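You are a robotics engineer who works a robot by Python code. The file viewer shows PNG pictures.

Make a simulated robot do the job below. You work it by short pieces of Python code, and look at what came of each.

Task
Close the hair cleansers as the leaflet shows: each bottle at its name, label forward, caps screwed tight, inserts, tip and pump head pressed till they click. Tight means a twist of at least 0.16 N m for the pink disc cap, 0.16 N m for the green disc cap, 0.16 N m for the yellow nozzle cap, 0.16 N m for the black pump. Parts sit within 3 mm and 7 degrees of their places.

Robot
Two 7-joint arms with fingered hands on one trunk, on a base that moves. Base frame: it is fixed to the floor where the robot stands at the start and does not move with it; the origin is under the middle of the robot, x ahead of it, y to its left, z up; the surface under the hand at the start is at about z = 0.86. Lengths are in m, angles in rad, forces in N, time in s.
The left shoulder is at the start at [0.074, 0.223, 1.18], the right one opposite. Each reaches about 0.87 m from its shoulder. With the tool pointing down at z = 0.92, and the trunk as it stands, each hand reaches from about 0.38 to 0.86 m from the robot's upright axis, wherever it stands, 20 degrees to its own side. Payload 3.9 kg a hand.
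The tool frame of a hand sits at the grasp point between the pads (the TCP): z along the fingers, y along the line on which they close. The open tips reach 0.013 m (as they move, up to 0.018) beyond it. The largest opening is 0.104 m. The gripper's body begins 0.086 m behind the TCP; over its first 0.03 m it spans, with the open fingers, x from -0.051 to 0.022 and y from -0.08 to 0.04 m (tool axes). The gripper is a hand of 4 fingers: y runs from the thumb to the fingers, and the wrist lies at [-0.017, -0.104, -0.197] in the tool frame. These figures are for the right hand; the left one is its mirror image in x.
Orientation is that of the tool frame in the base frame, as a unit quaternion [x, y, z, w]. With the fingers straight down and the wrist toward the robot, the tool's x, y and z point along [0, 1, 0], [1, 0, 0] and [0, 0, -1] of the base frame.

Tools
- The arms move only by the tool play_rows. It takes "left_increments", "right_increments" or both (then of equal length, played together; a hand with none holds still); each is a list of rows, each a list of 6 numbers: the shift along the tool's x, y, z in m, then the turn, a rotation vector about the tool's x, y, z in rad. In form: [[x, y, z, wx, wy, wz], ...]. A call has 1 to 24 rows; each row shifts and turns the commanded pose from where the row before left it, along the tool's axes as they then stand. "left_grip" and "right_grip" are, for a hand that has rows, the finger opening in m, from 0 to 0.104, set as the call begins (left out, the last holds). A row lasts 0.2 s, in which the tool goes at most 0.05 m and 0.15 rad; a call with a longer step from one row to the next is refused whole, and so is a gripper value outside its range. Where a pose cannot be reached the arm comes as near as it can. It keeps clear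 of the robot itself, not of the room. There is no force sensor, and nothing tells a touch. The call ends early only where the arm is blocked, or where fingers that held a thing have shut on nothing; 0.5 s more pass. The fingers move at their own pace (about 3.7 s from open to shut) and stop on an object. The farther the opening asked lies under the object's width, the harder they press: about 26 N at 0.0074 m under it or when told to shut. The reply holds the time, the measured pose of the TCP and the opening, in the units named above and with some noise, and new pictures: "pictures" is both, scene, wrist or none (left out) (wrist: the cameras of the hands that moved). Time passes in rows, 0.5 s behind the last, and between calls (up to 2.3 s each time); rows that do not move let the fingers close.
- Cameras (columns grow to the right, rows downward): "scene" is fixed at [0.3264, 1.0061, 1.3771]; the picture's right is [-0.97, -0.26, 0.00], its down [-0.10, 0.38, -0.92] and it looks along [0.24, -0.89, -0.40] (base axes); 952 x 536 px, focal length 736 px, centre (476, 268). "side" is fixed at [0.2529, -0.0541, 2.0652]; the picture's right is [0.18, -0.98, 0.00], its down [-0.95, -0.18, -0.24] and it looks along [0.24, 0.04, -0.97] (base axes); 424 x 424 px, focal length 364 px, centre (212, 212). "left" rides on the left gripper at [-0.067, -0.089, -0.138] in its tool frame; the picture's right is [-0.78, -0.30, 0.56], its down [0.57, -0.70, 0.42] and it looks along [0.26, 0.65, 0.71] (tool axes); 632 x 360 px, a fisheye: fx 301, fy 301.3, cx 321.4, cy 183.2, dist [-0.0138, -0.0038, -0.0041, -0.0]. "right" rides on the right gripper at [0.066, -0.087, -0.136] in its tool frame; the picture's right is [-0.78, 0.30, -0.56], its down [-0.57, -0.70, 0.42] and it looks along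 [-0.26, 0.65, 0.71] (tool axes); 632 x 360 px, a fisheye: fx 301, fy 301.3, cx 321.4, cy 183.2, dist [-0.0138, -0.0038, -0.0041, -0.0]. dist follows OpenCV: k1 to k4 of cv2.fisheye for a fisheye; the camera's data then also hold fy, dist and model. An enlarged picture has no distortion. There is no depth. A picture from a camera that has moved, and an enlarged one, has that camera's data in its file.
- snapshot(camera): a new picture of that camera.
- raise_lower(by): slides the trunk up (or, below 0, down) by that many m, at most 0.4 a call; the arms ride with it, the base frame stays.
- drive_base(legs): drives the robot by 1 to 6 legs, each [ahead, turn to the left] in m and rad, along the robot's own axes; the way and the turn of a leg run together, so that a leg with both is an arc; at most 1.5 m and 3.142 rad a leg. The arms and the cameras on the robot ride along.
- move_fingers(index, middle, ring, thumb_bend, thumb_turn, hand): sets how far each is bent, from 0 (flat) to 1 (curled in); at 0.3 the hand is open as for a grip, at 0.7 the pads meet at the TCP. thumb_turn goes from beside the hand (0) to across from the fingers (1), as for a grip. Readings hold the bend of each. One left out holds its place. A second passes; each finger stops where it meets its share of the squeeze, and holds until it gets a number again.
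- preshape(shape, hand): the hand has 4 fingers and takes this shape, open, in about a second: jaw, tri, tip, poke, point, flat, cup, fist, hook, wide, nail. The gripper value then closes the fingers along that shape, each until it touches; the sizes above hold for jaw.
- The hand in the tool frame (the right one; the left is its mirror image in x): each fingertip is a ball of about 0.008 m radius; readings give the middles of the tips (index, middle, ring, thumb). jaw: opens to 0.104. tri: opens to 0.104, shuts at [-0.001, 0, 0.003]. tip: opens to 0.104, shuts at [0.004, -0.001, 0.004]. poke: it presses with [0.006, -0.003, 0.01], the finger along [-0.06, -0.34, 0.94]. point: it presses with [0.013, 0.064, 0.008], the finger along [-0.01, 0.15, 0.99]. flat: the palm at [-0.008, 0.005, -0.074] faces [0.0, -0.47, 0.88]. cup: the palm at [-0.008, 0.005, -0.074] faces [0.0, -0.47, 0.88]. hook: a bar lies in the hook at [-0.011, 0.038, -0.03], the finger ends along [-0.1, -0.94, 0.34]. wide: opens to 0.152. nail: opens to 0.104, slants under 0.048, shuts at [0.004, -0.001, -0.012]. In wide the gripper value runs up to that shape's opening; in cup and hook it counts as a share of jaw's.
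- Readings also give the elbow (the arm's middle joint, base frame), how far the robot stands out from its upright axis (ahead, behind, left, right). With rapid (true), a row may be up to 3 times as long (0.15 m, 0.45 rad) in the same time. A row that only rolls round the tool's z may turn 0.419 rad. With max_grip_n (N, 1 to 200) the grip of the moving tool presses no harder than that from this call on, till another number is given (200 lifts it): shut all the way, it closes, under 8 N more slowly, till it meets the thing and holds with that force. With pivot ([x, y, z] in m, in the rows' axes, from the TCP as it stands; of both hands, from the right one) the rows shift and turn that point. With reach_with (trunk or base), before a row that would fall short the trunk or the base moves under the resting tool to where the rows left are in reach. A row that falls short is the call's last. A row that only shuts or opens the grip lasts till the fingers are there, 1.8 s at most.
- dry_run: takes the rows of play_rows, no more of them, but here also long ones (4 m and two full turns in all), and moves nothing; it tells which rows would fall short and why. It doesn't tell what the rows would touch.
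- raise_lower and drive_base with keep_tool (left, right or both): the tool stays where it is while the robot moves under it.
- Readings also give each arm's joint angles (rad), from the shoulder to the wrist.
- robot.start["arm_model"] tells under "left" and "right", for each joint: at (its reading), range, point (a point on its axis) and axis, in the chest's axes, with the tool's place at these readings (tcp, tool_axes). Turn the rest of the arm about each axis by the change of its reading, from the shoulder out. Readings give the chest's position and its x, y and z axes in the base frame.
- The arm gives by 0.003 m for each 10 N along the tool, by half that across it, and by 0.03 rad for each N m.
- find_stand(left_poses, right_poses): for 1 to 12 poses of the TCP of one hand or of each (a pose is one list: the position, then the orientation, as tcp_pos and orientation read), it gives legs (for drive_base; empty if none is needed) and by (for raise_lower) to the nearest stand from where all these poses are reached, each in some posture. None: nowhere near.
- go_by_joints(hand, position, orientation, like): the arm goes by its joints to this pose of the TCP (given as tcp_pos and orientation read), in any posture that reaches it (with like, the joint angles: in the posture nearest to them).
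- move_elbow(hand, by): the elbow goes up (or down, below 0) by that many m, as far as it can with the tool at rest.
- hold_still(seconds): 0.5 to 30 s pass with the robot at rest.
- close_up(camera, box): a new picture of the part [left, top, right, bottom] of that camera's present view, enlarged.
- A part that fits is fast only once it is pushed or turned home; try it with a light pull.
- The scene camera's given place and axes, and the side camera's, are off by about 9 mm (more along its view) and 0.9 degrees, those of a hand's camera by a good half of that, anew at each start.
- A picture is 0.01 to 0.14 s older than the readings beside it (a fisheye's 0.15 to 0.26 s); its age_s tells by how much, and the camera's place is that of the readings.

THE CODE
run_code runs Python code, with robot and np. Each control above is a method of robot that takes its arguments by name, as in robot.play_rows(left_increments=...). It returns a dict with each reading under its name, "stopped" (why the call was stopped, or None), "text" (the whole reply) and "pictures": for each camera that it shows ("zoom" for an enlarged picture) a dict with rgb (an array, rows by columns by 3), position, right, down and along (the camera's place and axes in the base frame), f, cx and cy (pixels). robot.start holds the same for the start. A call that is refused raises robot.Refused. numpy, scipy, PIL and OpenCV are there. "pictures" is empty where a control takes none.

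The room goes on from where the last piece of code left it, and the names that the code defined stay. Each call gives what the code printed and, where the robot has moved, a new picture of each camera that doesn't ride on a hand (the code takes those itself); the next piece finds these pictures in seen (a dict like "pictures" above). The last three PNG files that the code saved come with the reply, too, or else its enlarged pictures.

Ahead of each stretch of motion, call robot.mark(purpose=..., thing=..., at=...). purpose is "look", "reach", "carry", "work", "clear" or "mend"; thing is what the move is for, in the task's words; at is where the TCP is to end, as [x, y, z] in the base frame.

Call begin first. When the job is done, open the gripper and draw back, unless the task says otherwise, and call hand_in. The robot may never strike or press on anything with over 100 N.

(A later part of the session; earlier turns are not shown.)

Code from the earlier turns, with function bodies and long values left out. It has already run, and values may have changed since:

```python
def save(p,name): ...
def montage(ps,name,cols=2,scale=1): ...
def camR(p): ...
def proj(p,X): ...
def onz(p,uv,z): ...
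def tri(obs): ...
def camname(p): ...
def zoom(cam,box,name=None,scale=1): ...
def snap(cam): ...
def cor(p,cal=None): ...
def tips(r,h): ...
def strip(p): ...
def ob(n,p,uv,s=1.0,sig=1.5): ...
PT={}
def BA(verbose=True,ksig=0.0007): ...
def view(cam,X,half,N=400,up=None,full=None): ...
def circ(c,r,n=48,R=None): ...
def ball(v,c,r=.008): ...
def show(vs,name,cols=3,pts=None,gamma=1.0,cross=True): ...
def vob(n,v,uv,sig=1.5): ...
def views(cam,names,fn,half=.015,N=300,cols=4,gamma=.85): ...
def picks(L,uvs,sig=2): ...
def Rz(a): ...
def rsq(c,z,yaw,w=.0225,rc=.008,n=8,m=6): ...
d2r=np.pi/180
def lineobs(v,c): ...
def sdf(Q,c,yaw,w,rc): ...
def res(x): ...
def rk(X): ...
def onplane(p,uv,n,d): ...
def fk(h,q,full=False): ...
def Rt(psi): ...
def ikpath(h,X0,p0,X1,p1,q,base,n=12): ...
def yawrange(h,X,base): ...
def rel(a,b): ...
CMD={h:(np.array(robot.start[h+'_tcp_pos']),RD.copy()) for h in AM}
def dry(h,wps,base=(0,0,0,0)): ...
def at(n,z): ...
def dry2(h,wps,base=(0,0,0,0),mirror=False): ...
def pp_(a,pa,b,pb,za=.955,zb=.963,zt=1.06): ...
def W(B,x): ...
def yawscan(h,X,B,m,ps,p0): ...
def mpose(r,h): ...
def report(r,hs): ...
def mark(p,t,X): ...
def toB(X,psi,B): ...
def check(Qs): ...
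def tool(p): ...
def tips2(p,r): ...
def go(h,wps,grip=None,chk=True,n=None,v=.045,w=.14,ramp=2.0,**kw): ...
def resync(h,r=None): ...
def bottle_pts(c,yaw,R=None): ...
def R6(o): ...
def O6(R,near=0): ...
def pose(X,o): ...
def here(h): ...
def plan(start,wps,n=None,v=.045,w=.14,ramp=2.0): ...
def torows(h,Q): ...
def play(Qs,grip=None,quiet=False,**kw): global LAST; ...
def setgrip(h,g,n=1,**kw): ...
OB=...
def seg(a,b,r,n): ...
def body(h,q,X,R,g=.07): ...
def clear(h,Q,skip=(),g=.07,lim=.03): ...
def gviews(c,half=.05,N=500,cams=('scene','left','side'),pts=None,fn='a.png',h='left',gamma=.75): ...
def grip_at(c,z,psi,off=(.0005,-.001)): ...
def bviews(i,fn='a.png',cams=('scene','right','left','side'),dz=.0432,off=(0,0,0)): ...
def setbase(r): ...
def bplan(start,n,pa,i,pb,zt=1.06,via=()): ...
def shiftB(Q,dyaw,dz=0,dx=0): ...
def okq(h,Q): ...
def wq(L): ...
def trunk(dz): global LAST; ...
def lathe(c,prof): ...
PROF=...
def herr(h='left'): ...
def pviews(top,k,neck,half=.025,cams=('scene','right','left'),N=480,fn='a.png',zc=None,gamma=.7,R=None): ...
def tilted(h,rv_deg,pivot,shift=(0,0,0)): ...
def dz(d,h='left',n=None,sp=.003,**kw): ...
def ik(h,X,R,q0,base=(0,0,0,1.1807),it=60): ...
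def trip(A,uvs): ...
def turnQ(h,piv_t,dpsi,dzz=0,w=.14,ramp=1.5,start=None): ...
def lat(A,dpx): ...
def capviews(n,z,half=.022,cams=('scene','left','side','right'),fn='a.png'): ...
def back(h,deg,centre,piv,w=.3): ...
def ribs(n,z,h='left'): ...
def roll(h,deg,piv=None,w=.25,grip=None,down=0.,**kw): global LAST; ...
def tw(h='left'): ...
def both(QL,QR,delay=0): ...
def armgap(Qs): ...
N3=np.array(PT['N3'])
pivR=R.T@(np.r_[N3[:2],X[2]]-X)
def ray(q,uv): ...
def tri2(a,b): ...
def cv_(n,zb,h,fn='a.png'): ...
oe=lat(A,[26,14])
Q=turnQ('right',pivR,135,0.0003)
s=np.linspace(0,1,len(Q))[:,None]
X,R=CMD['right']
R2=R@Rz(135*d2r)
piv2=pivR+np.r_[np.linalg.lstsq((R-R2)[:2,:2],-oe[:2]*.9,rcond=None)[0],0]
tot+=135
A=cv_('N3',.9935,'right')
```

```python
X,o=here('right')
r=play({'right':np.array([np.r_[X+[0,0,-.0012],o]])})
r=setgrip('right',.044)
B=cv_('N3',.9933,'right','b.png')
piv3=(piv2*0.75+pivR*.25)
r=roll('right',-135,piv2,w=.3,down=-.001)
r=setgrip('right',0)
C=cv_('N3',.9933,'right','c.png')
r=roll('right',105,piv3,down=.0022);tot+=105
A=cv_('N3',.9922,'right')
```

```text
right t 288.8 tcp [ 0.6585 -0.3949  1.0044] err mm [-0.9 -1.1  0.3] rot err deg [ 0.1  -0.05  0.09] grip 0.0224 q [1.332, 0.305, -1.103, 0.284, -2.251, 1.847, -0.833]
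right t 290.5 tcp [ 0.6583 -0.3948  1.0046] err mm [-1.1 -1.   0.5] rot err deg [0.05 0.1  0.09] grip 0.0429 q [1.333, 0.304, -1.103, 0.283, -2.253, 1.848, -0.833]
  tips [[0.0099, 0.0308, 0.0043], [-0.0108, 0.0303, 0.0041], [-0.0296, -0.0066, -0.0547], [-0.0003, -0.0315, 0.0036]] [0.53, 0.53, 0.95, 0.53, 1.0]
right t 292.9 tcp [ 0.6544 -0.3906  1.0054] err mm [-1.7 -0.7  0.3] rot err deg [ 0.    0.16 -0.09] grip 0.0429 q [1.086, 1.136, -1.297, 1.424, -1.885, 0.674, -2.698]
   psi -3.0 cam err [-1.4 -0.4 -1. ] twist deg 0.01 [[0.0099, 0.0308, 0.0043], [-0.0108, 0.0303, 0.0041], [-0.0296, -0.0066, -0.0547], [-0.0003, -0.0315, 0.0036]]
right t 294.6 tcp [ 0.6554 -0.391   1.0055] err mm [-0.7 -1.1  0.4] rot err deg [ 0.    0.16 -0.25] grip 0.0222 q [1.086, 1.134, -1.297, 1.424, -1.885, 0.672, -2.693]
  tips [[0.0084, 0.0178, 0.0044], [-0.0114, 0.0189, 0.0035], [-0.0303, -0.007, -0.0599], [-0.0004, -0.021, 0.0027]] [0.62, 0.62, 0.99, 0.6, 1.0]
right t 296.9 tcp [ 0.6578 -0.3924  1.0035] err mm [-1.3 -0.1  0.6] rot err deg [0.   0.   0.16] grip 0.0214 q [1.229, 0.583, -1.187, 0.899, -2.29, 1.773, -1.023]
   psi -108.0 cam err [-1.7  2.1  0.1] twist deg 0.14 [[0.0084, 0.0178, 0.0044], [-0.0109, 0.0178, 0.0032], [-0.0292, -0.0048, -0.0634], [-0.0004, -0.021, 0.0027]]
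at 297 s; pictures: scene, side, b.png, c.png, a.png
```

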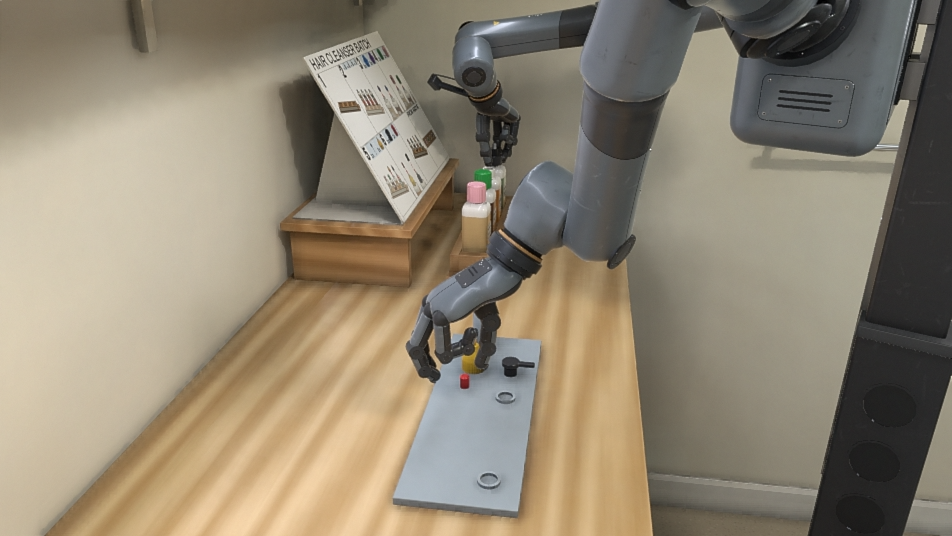

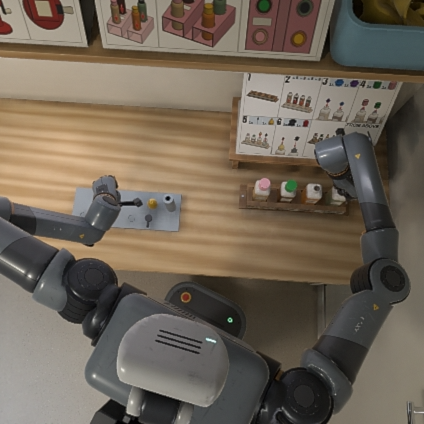

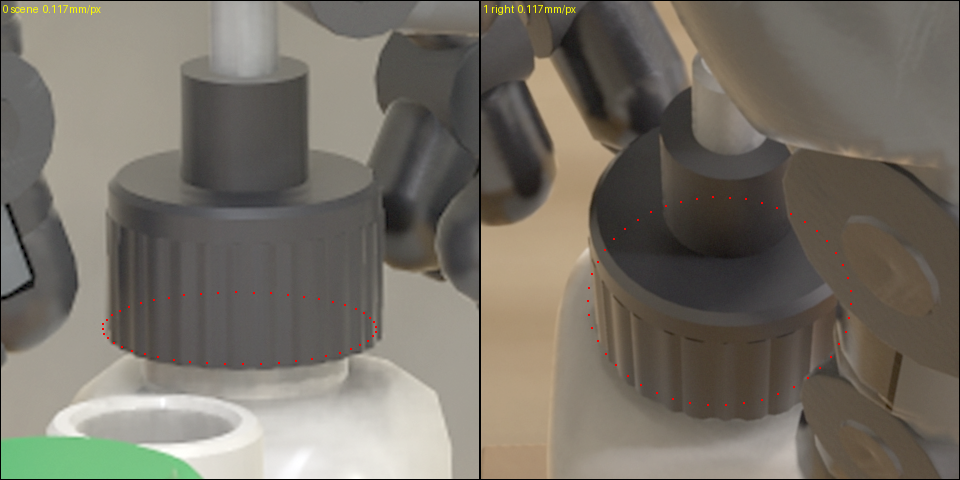

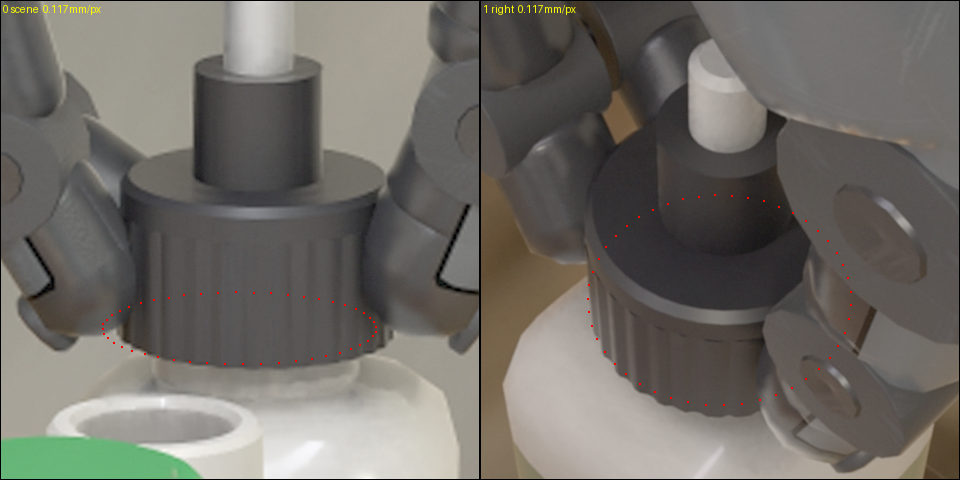

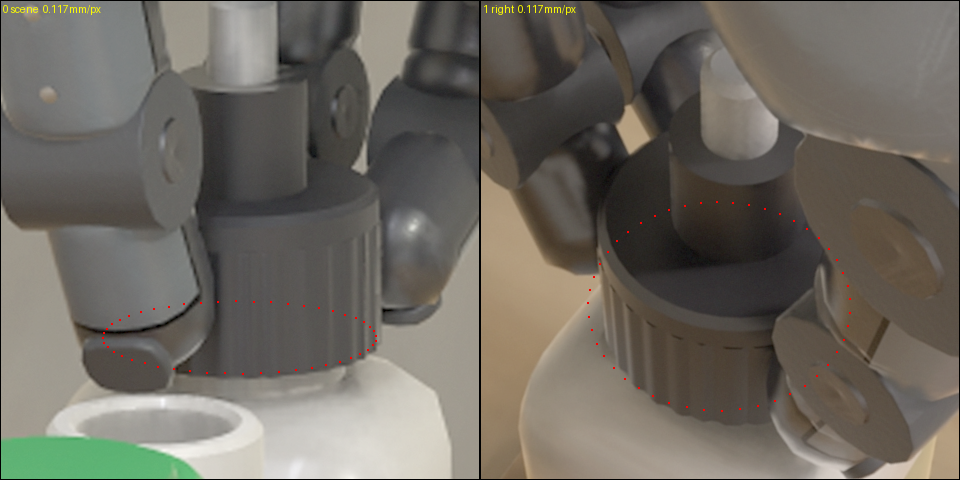

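```python
r=setgrip('right',.044)
r=back('right',98,N3+[.0015,0,0],pivR)
t0=tw('right');print('free',t0)
r=setgrip('right',0,max_grip_n=200);print('gripped',tw('right'))
def rb(n,h): return [view('scene',at(n,1.002),.028,400),view(h,at(n,1.004),.028,400)]
V=rb('N3','right')
r=roll('right',25,pivR,down=.0008);tot+=25;print(tot,tw('right'))
V+=rb('N3','right');show(V,'a.png',2,None,.6,False)
```

```text
right t 298.5 tcp [ 0.658  -0.392   1.0031] err mm [-1.1  0.3  0.2] rot err deg [0.   0.   0.16] grip 0.0431 q [1.227, 0.583, -1.187, 0.899, -2.29, 1.773, -1.021]
  tips [[0.0084, 0.0295, 0.0052], [-0.0106, 0.03, 0.004], [-0.03, -0.007, -0.0546], [0.0004, -0.0309, 0.0032]] [0.52, 0.53, 0.95, 0.53, 1.0]
right t 300.6 tcp [ 0.6568 -0.3896  1.0045] err mm [-0.9  0.3  1.6] rot err deg [ 0.16 -0.01 -0.07] grip 0.0431 q [1.096, 1.119, -1.292, 1.447, -2.014, 0.737, -2.478]
   psi -10.0 cam err [-2.3  1.1 -0.6] twist deg 0.02 [[0.0084, 0.0295, 0.0052], [-0.0106, 0.03, 0.004], [-0.03, -0.007, -0.0546], [0.0004, -0.0309, 0.0032]]
free [np.float64(0.02), np.float64(-0.07)]
right t 302.1 tcp [ 0.6569 -0.3894  1.0041] err mm [-0.8  0.5  1.2] rot err deg [ 0.16 -0.01 -0.07] grip 0.0226 q [1.096, 1.117, -1.292, 1.447, -2.016, 0.737, -2.477]
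  tips [[0.0082, 0.0198, 0.0037], [-0.0108, 0.0203, 0.0034], [-0.03, -0.0066, -0.059], [-0.0004, -0.02, 0.0024]] [0.62, 0.61, 0.98, 0.6, 1.0]
gripped [np.float64(0.05), np.float64(-0.07)]
right t 303.4 tcp [ 0.6573 -0.3904  1.0035] err mm [-1.  -0.1  1.4] rot err deg [ 0.26 -0.25  0.17] grip 0.0229 q [1.134, 1.037, -1.279, 1.482, -2.278, 1.045, -1.899]
   psi -35.0 cam err [-1.7  0.3 -0.4] twist deg 0.16 [[0.0083, 0.018, 0.0044], [-0.0116, 0.0198, 0.0043], [-0.0298, -0.0031, -0.0658], [-0.0004, -0.0215, 0.0029]]
535 [np.float64(0.16), np.float64(0.17)]
at 303 s; pictures: scene, side, a.png
```

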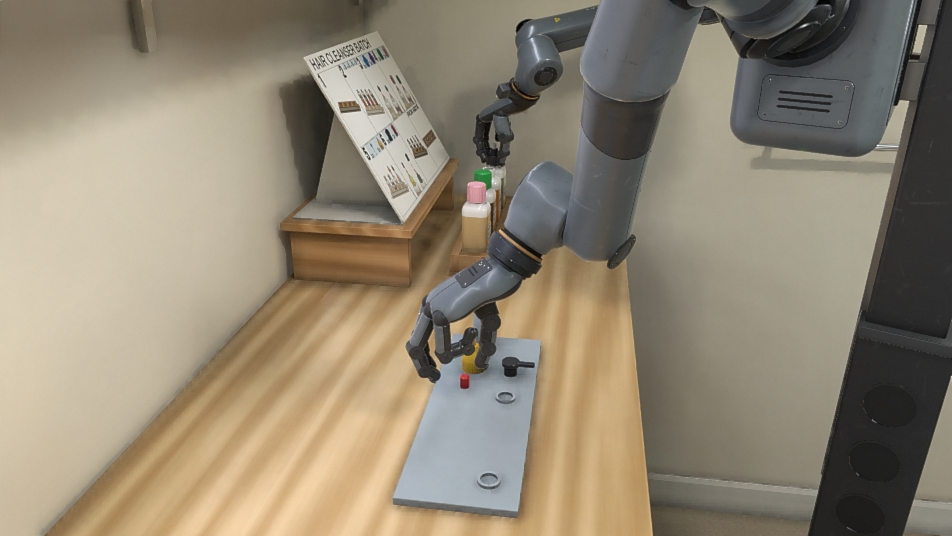

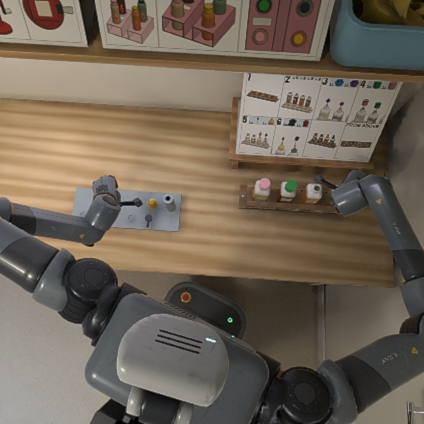

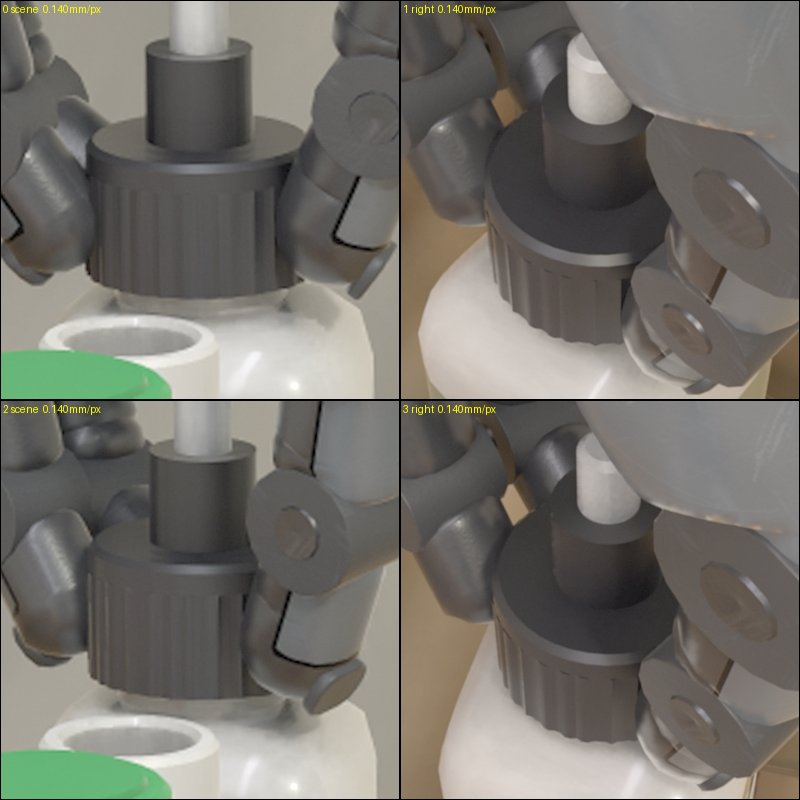

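```python
V=V[2:]
for k in range(2):
    r=roll('right',12,pivR,down=.0002);tot+=12;t=tw('right');print(tot,t)
    V+=rb('N3','right')
    if np.mean(t)>.55: break
show(V[0::2]+V[1::2],'a.png',len(V)//2,None,.6,False)
```

```text
right t 304.5 tcp [ 0.6578 -0.3901  1.0032] err mm [-0.7  0.5  1.3] rot err deg [-0.21 -0.08  0.17] grip 0.022 q [1.155, 0.972, -1.278, 1.449, -2.327, 1.204, -1.702]
   psi -47.0 cam err [-0.6  1.5 -0.1] twist deg 0.24 [[0.008, 0.0179, 0.0025], [-0.0116, 0.0198, 0.0043], [-0.0298, -0.0031, -0.0658], [-0.0025, -0.0201, 0.0019]]
547 [np.float64(0.24), np.float64(0.17)]
right t 305.6 tcp [ 0.6578 -0.3905  1.0031] err mm [-0.8  0.4  1.4] rot err deg [ 0.17 -0.19  0.32] grip 0.0219 q [1.171, 0.906, -1.271, 1.389, -2.335, 1.342, -1.539]
   psi -59.0 cam err [-0.2  0.   0.2] twist deg 0.28 [[0.008, 0.0179, 0.0025], [-0.0116, 0.0198, 0.0043], [-0.0298, -0.0031, -0.0658], [-0.0022, -0.0204, 0.0015]]
559 [np.float64(0.28), np.float64(0.32)]
at 306 s; pictures: scene, side, a.png
```

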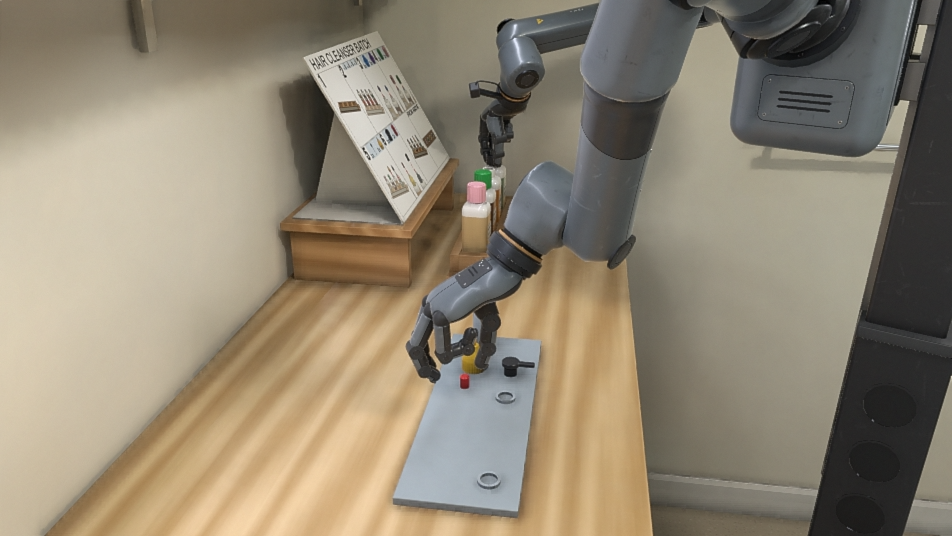

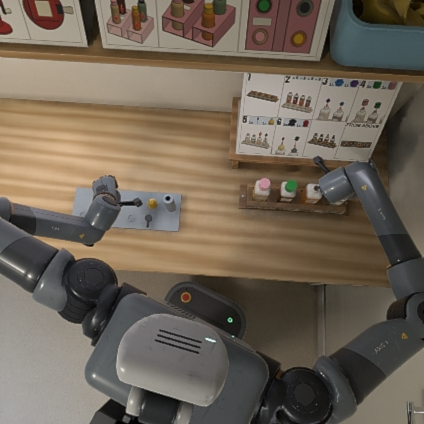

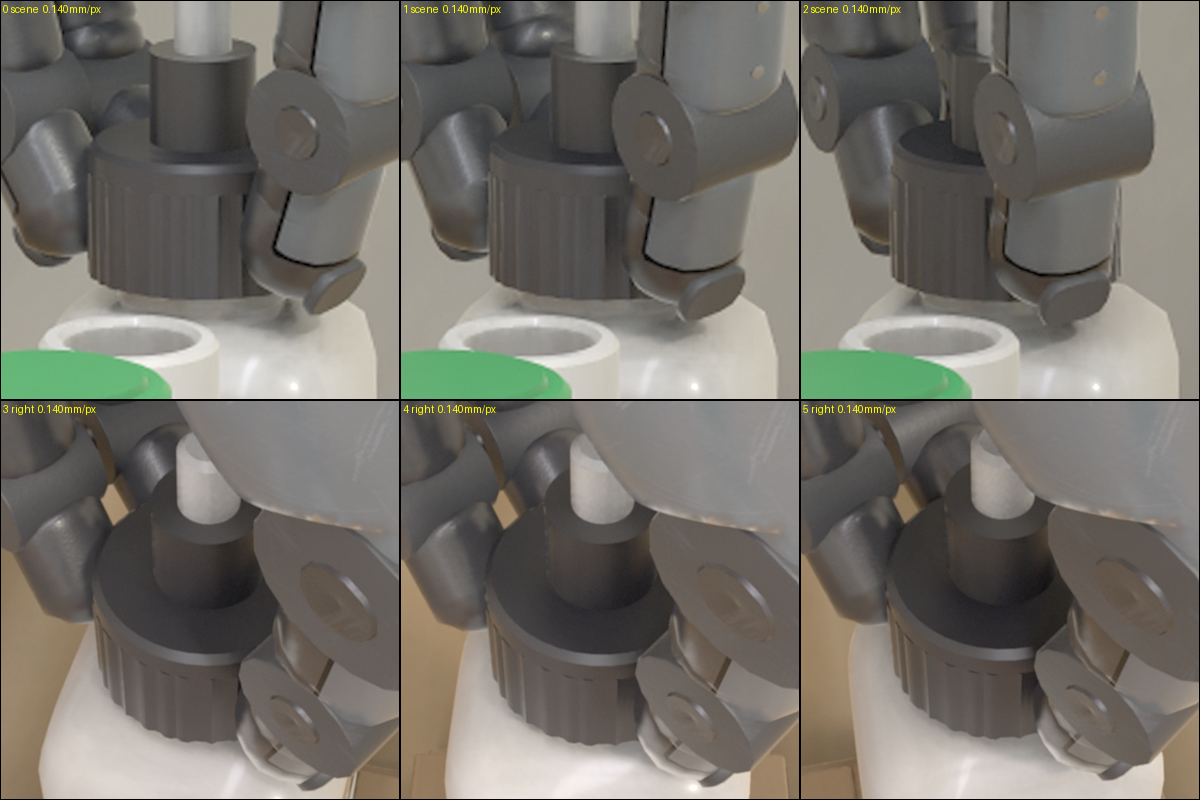

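```python
V=V[-2:]
for k in range(2):
    r=roll('right',12,pivR,down=.0001);tot+=12;t=tw('right');print(tot,t)
    V+=rb('N3','right')
    if np.mean(t)>.6: break
show(V[0::2]+V[1::2],'a.png',len(V)//2,None,.6,False)
```

```text
right t 306.4 tcp [ 0.6598 -0.3905  1.0039] err mm [1.1 0.7 2.3] rot err deg [0.09 0.13 0.8 ] grip 0.0214 q [1.189, 0.834, -1.262, 1.306, -2.33, 1.47, -1.401]
   psi -71.0 cam err [ 0.2  1.7 -0.7] twist deg 0.73 [[0.0076, 0.0176, 0.003], [-0.0116, 0.0198, 0.0043], [-0.0298, -0.0031, -0.0658], [-0.003, -0.0206, 0.0015]]
571 [np.float64(0.73), np.float64(0.8)]
at 306 s; pictures: scene, side, a.png
```

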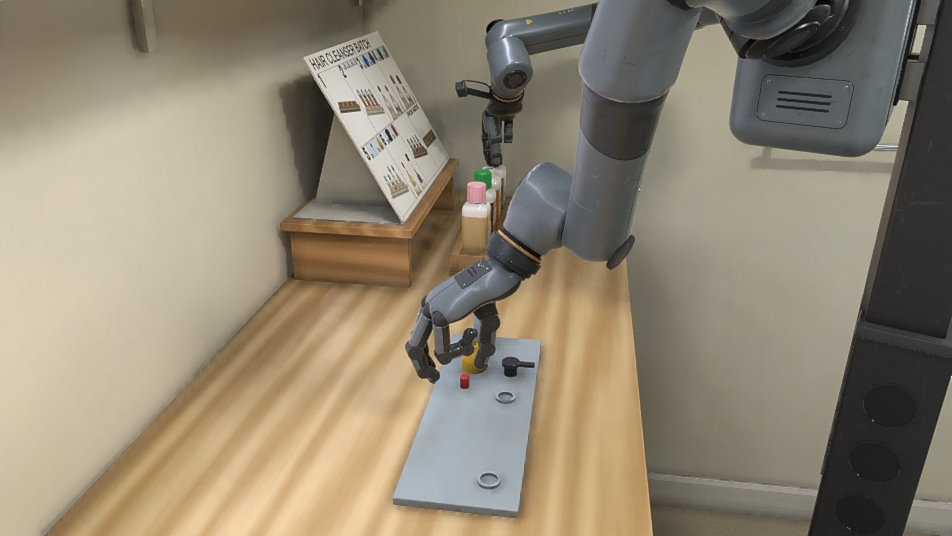

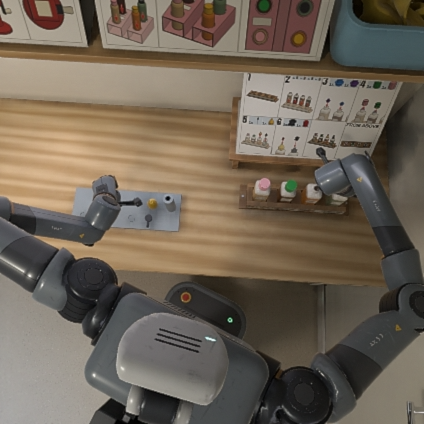

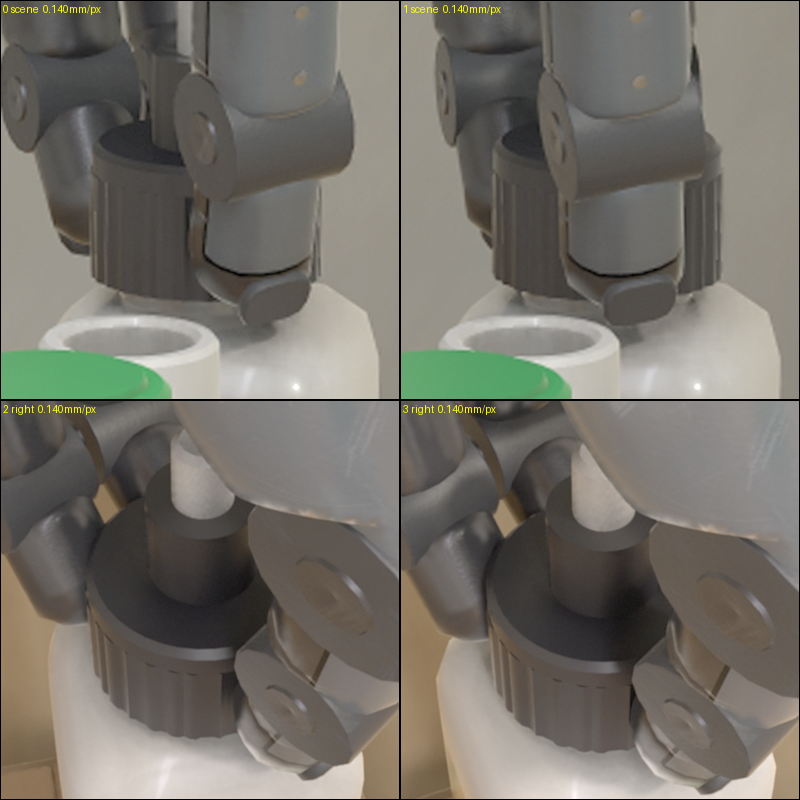

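```python
print(tw('right'))
V=V[-2:]
r=roll('right',7,pivR,w=.05);tot+=7;t=tw('right');print(tot,t,tw('right'))
V+=rb('N3','right')
show(V[0::2]+V[1::2],'a.png',len(V)//2,None,.6,False)
```

```text
[np.float64(0.73), np.float64(0.8)]
right t 307.5 tcp [ 0.6594 -0.3897  1.0017] err mm [0.7 1.7 0.1] rot err deg [ 0.01 -0.11  1.08] grip 0.0211 q [1.197, 0.791, -1.257, 1.25, -2.328, 1.532, -1.319]
   psi -78.0 cam err [ 1.1  1.9 -0.3] twist deg 1.13 [[0.0076, 0.0176, 0.003], [-0.0112, 0.0199, 0.0039], [-0.0298, -0.0031, -0.0658], [-0.003, -0.0206, 0.0015]]
578 [np.float64(1.13), np.float64(1.08)] [np.float64(1.13), np.float64(1.08)]
at 307 s; pictures: scene, side, a.png
```

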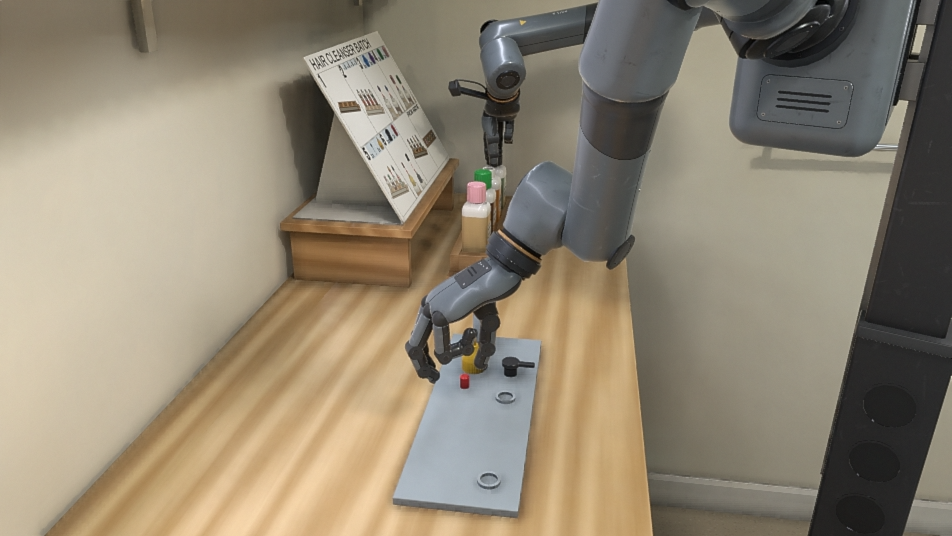

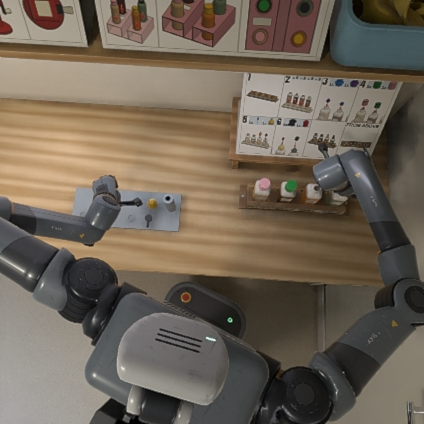

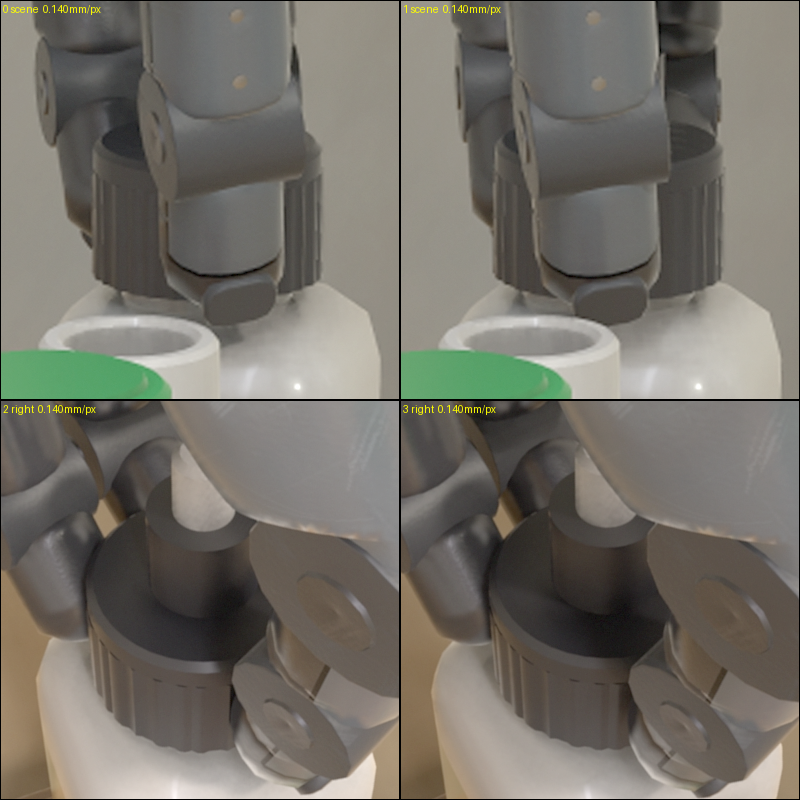

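```python
PARK=np.array([.44,-.47,1.16])
mark('clear','black pump',PARK)
r=setgrip('right',.05);print('free',tw('right'))
OB['pump']=(np.array([.5394,.128,.979]),.016);OB['N3']=(at('N3',1.034),.016)
X,o=here('right')
QR=plan(here('right'),[(X+[0,0,.075],o,.03,.02),(PARK,-16)])
print(len(QR),okq('right',QR))
Y=np.array(PT['yeltop'])
QL=plan(here('left'),[(grip_at(Y,.94,33,(.001,-.001)),33,.01,.025),(grip_at(Y,.915,33,(.001,-.001)),33,0,.01)])
print(len(QL),okq('left',QL));print(clear('left',QL,skip=('yellow',),g=.05))
```

```text
right t 309.2 tcp [ 0.6585 -0.3926  1.0013] err mm [-0.2 -1.2 -0.3] rot err deg [ 0.02 -0.23  0.05] grip 0.0502 q [1.196, 0.789, -1.257, 1.244, -2.325, 1.541, -1.309]
  tips [[0.01, 0.033, 0.0029], [-0.0116, 0.0333, 0.0032], [-0.0308, -0.0074, -0.0538], [0.0002, -0.0337, 0.0034]] [0.51, 0.51, 0.95, 0.5, 1.0]
free [np.float64(-0.0), np.float64(0.05)]
13 ok
9 ok
{'pump': (0.022, 'thumb', 8), 'head': (0.017, 'thumb', 8), 'red': (0.025, 'fing', 8)}
at 309 s; pictures: scene, side
```

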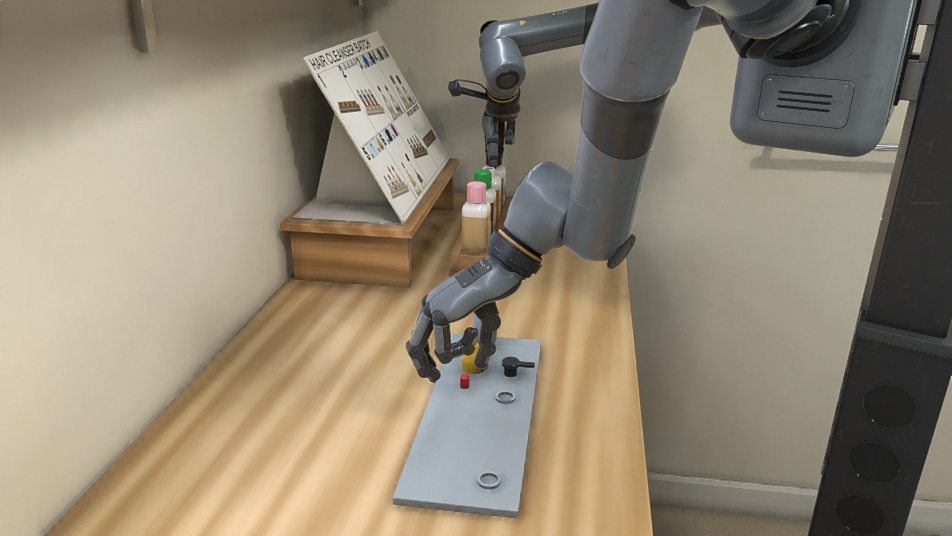

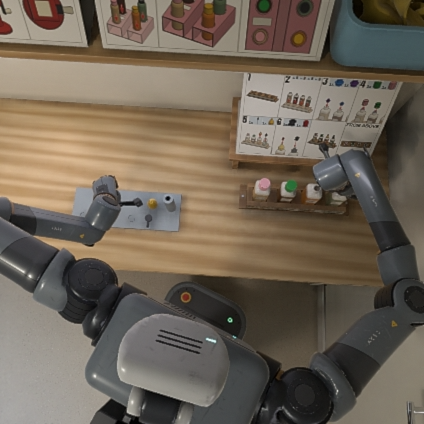

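```python
for ps in (30,35,40,45):
    Qd=plan((grip_at(Y,.915,ps,(.001,-.001)),ps),[(grip_at(Y,.886,ps,(.001,-.001)),ps)])
    print(ps,clear('left',Qd,skip=('yellow',),g=.044))
QL=plan(here('left'),[(grip_at(Y,.942,35,(.001,-.001)),35,.01,.025),(grip_at(Y,.912,35,(.001,-.001)),35,0,.01)],n=13)
Qs=both(QL,QR);assert check(Qs)
mark('reach','yellow nozzle cap',grip_at(Y,.886,35,(.001,-.001)))
r=play(Qs,{'left':.044})
A=gviews(np.r_[Y[:2],.895],.055,480,pts=lathe(Y,PROF['yel']))
```

```text
30 {'pump': (0.02, 'palm', 2), 'head': (0.007, 'thumb', 1), 'red': (0.017, 'fing', 2), 'table': (0.01, 'thumb', 2)}
35 {'pump': (0.019, 'palm', 2), 'head': (0.01, 'thumb', 2), 'red': (0.014, 'fing', 2), 'table': (0.01, 'thumb', 2)}
40 {'pump': (0.017, 'thumb', 0), 'head': (0.012, 'thumb', 1), 'red': (0.011, 'fing', 1), 'table': (0.01, 'thumb', 2)}
45 {'pump': (0.014, 'thumb', 0), 'head': (0.015, 'thumb', 2), 'red': (0.008, 'fing', 1), 'table': (0.01, 'thumb', 2)}
left t 312.3 tcp [0.5392 0.1914 0.9115] err mm [ 0.5 -0.1 -0.5] rot err deg [-0.21 -0.15 -0.38] grip 0.0439 q [1.021, 1.443, -2.082, 2.34, 0.185, -1.332, 2.604]
right t 312.3 tcp [ 0.4388 -0.4708  1.161 ] err mm [-1.2 -0.8  1. ] rot err deg [ 0.23 -0.11 -0.1 ] grip 0.0502 q [1.009, 2.128, -1.189, 2.157, -1.525, 0.656, -2.697]
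at 312 s; pictures: scene, side, a.png
```

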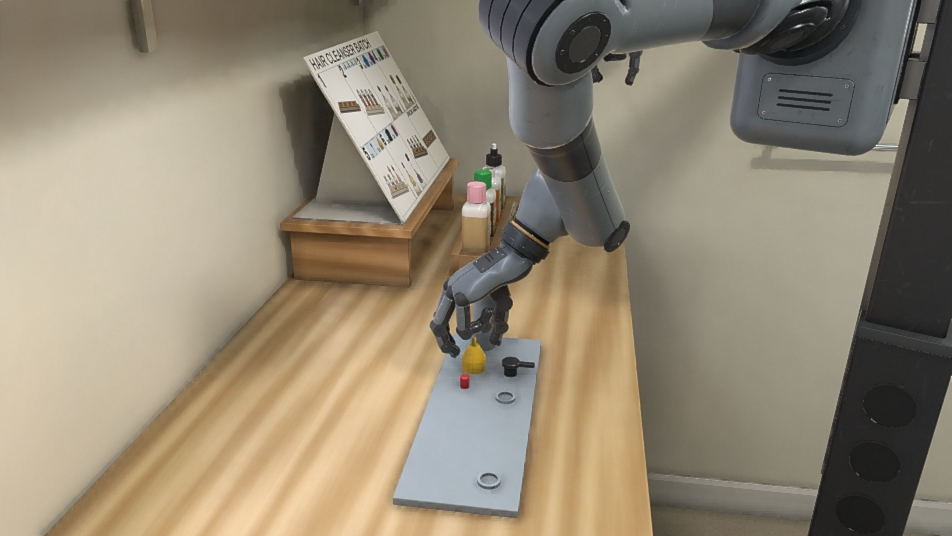

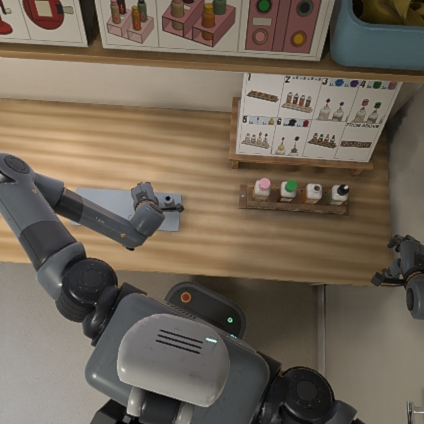

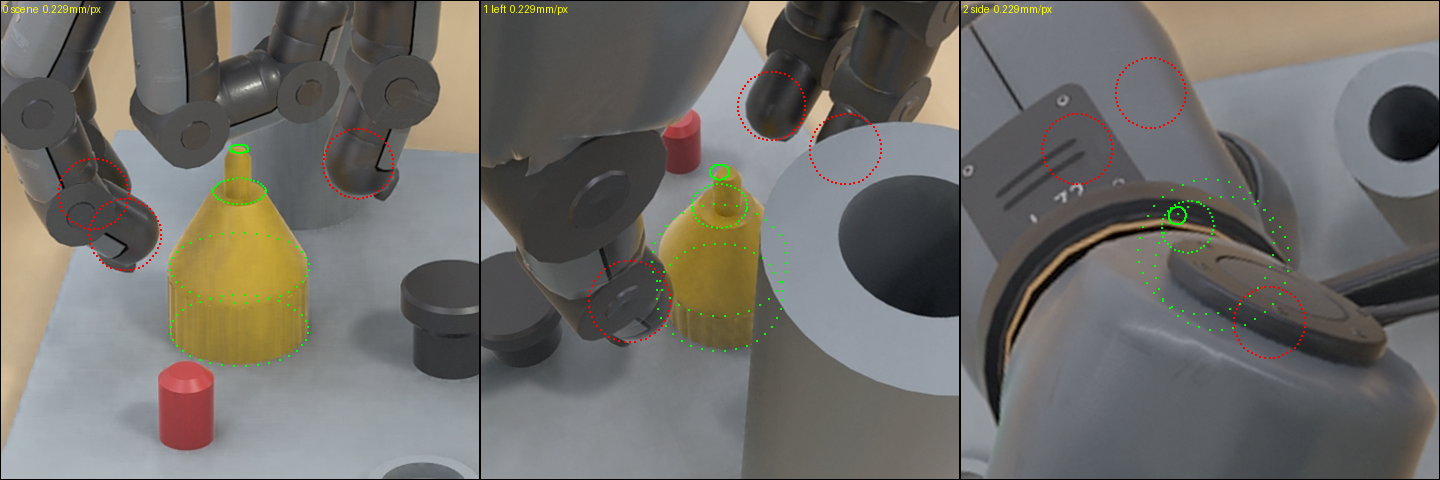

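```python
d=lat(A[:2],[-1,7.5]);e=herr('left');print(e)
cor_=d-np.r_[e[:2],0];print(cor_)
cor_=np.clip(cor_,-.0025,.0025)
X,o=here('left');G=np.r_[X[:2],.8858]+cor_
r=go('left',[(G,o,0,.008)])
A=gviews(np.r_[Y[:2],.888],.045,480,cams=('scene','left'),pts=lathe(Y,PROF['yel']),fn='b.png')
r=setgrip('left',0,max_grip_n=18)
A=gviews(np.r_[Y[:2],.888],.045,480,cams=('scene','left'),pts=lathe(Y,PROF['yel']))
```

```text
offset mm [ 1.01 -2.92] res [-0. -0.]
[ 0.0006 -0.0006 -0.0006]
[ 0.0004 -0.0023  0.    ]
left t 313.8 tcp [0.5402 0.188  0.8851] err mm [ 1.1 -1.2 -0.7] rot err deg [-0.16 -0.3  -0.38] grip 0.0439 q [0.949, 1.381, -2.044, 2.267, 0.166, -1.325, 2.623]
left t 315.5 tcp [0.54   0.188  0.8849] err mm [ 0.9 -1.2 -0.9] rot err deg [-0.26 -0.25 -0.38] grip 0.0224 q [0.949, 1.381, -2.044, 2.267, 0.166, -1.325, 2.625]
  tips [[-0.0088, 0.0177, 0.0042], [0.0113, 0.0192, 0.0041], [0.0304, -0.0071, -0.0592], [-0.0001, -0.0221, 0.0026]] [0.63, 0.61, 0.99, 0.6, 1.0]
at 316 s; pictures: scene, side, b.png, a.png
```

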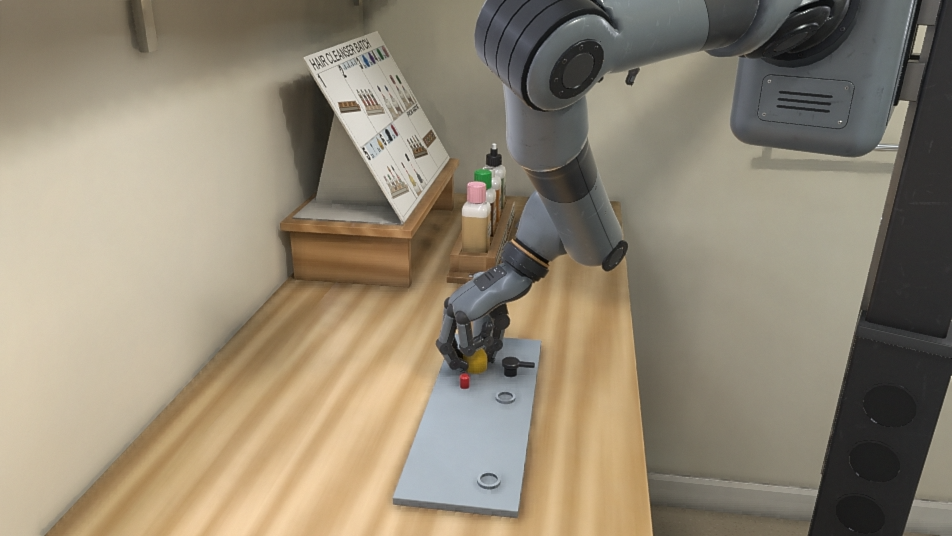

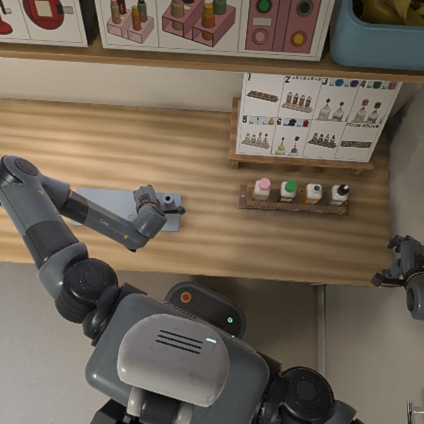

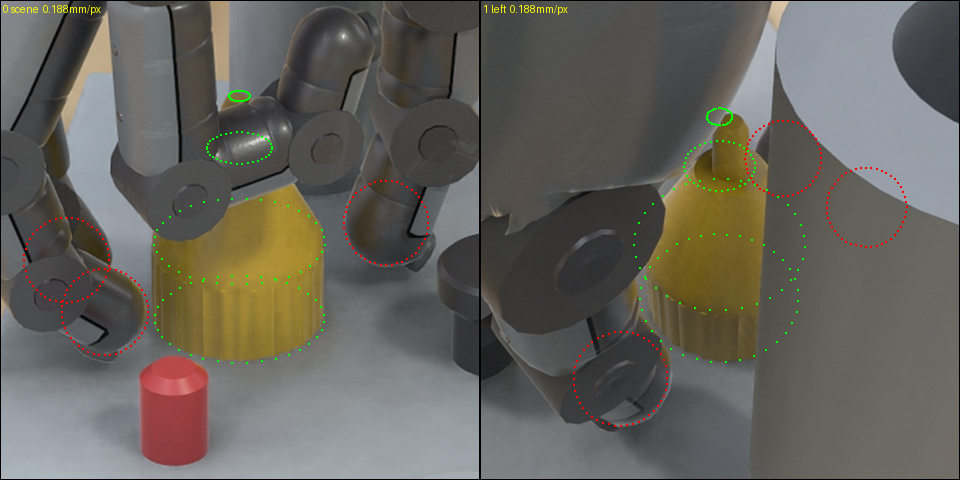

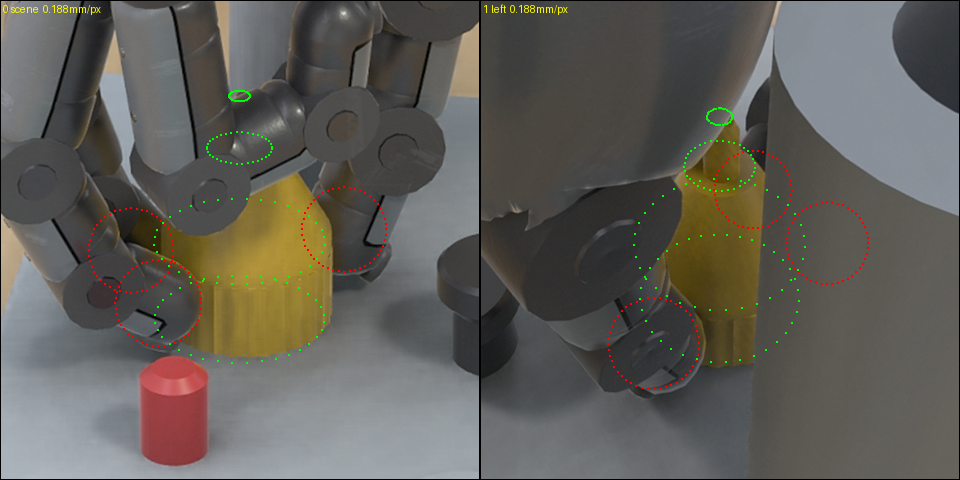

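```python
N2=np.array(PT['N2']);offY=(.001,-.0015)
X,o=here('left')
H=grip_at(N2,1.0245,30,offY)
for via in ([.56,.185,1.0],[.59,.185,1.0],[.62,.18,.99]):
    Q=plan(here('left'),[(X+[0,0,.04],o,.02,.015),(np.array(via),33,.04),(np.array([.625,0,1.075]),30,.06),(np.r_[H[:2],1.07],30,.025),(H,30,0,.012)])
    print(len(Q),okq('left',Q),clear('left',Q,skip=('yellow','N2'),g=.024))
for d in (120,130,140):
    print(d,okq('left',np.r_[Q[::3],Q[-1:],turnQ('left',np.r_[offY,0],-d,-.002,start=(H-[0,0,.012],30))[1::2]]))
```

```text
21 ok {'pump': (0.016, 'thumb', 3), 'head': (0.016, 'thumb', 1), 'table': (0.012, 'thumb', 0), 'red': (0.016, 'fing', 0), 'P2': (0.025, 'thumb', 20)}
21 ok {'pump': (0.014, 'thumb', 3), 'head': (0.016, 'thumb', 1), 'table': (0.012, 'thumb', 0), 'red': (0.016, 'fing', 0), 'P2': (0.025, 'thumb', 20)}
21 ok {'pump': (0.012, 'thumb', 3), 'head': (0.016, 'thumb', 1), 'table': (0.013, 'thumb', 0), 'red': (0.016, 'fing', 0), 'P2': (0.025, 'thumb', 20)}
120 ok
130 ok
140 ok
at 316 s; pictures: scene, side
```

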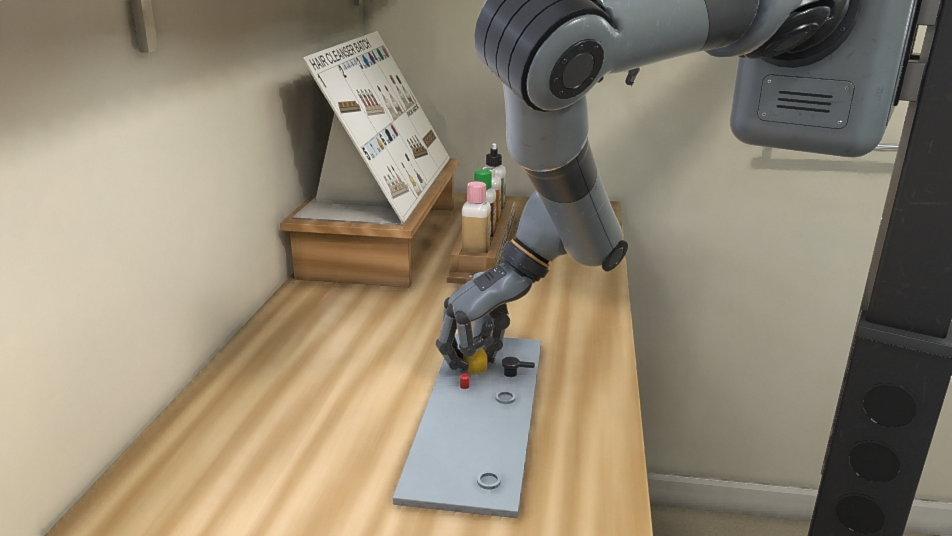

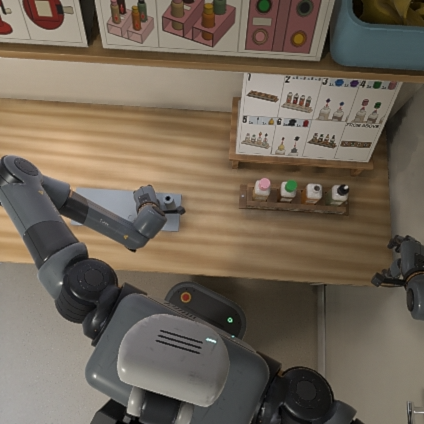

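```python
Q=plan(here('left'),[(X+[0,0.002,.04],o,.02,.015),(np.array([.565,.197,1.015]),33,.035),(np.array([.625,0,1.075]),30,.06),(np.r_[H[:2],1.07],30,.025),(H,30,0,.012)])
print(len(Q),clear('left',Q,skip=('yellow','N2'),g=.024));assert check({'left':Q})
mark('carry','yellow nozzle cap',H-[0,0,.013])
r=play({'left':Q});print(herr('left'),r['left_fingertips'])
OB.pop('yellow',None)
A=pviews(at('N2',1.0245+.033),'yel',N2,half=.04,zc=1.022)
```

```text
21 {'pump': (0.017, 'palm', 0), 'head': (0.016, 'thumb', 1), 'table': (0.013, 'thumb', 0), 'red': (0.016, 'fing', 0), 'P2': (0.025, 'thumb', 20)}
left t 322.2 tcp [ 0.6471 -0.3128  1.0244] err mm [-1.1 -0.5 -0.1] rot err deg [-0.16 -0.04 -0.26] grip 0.0226 q [1.538, -0.117, -1.66, 0.831, 1.126, -1.536, 2.142]
[-0.0001 -0.0012  0.0004] [[-0.0088, 0.0177, 0.0042], [0.0113, 0.0192, 0.0041], [0.0301, -0.0037, -0.0653], [-0.0001, -0.0221, 0.0026]]
at 322 s; pictures: scene, side, a.png
```

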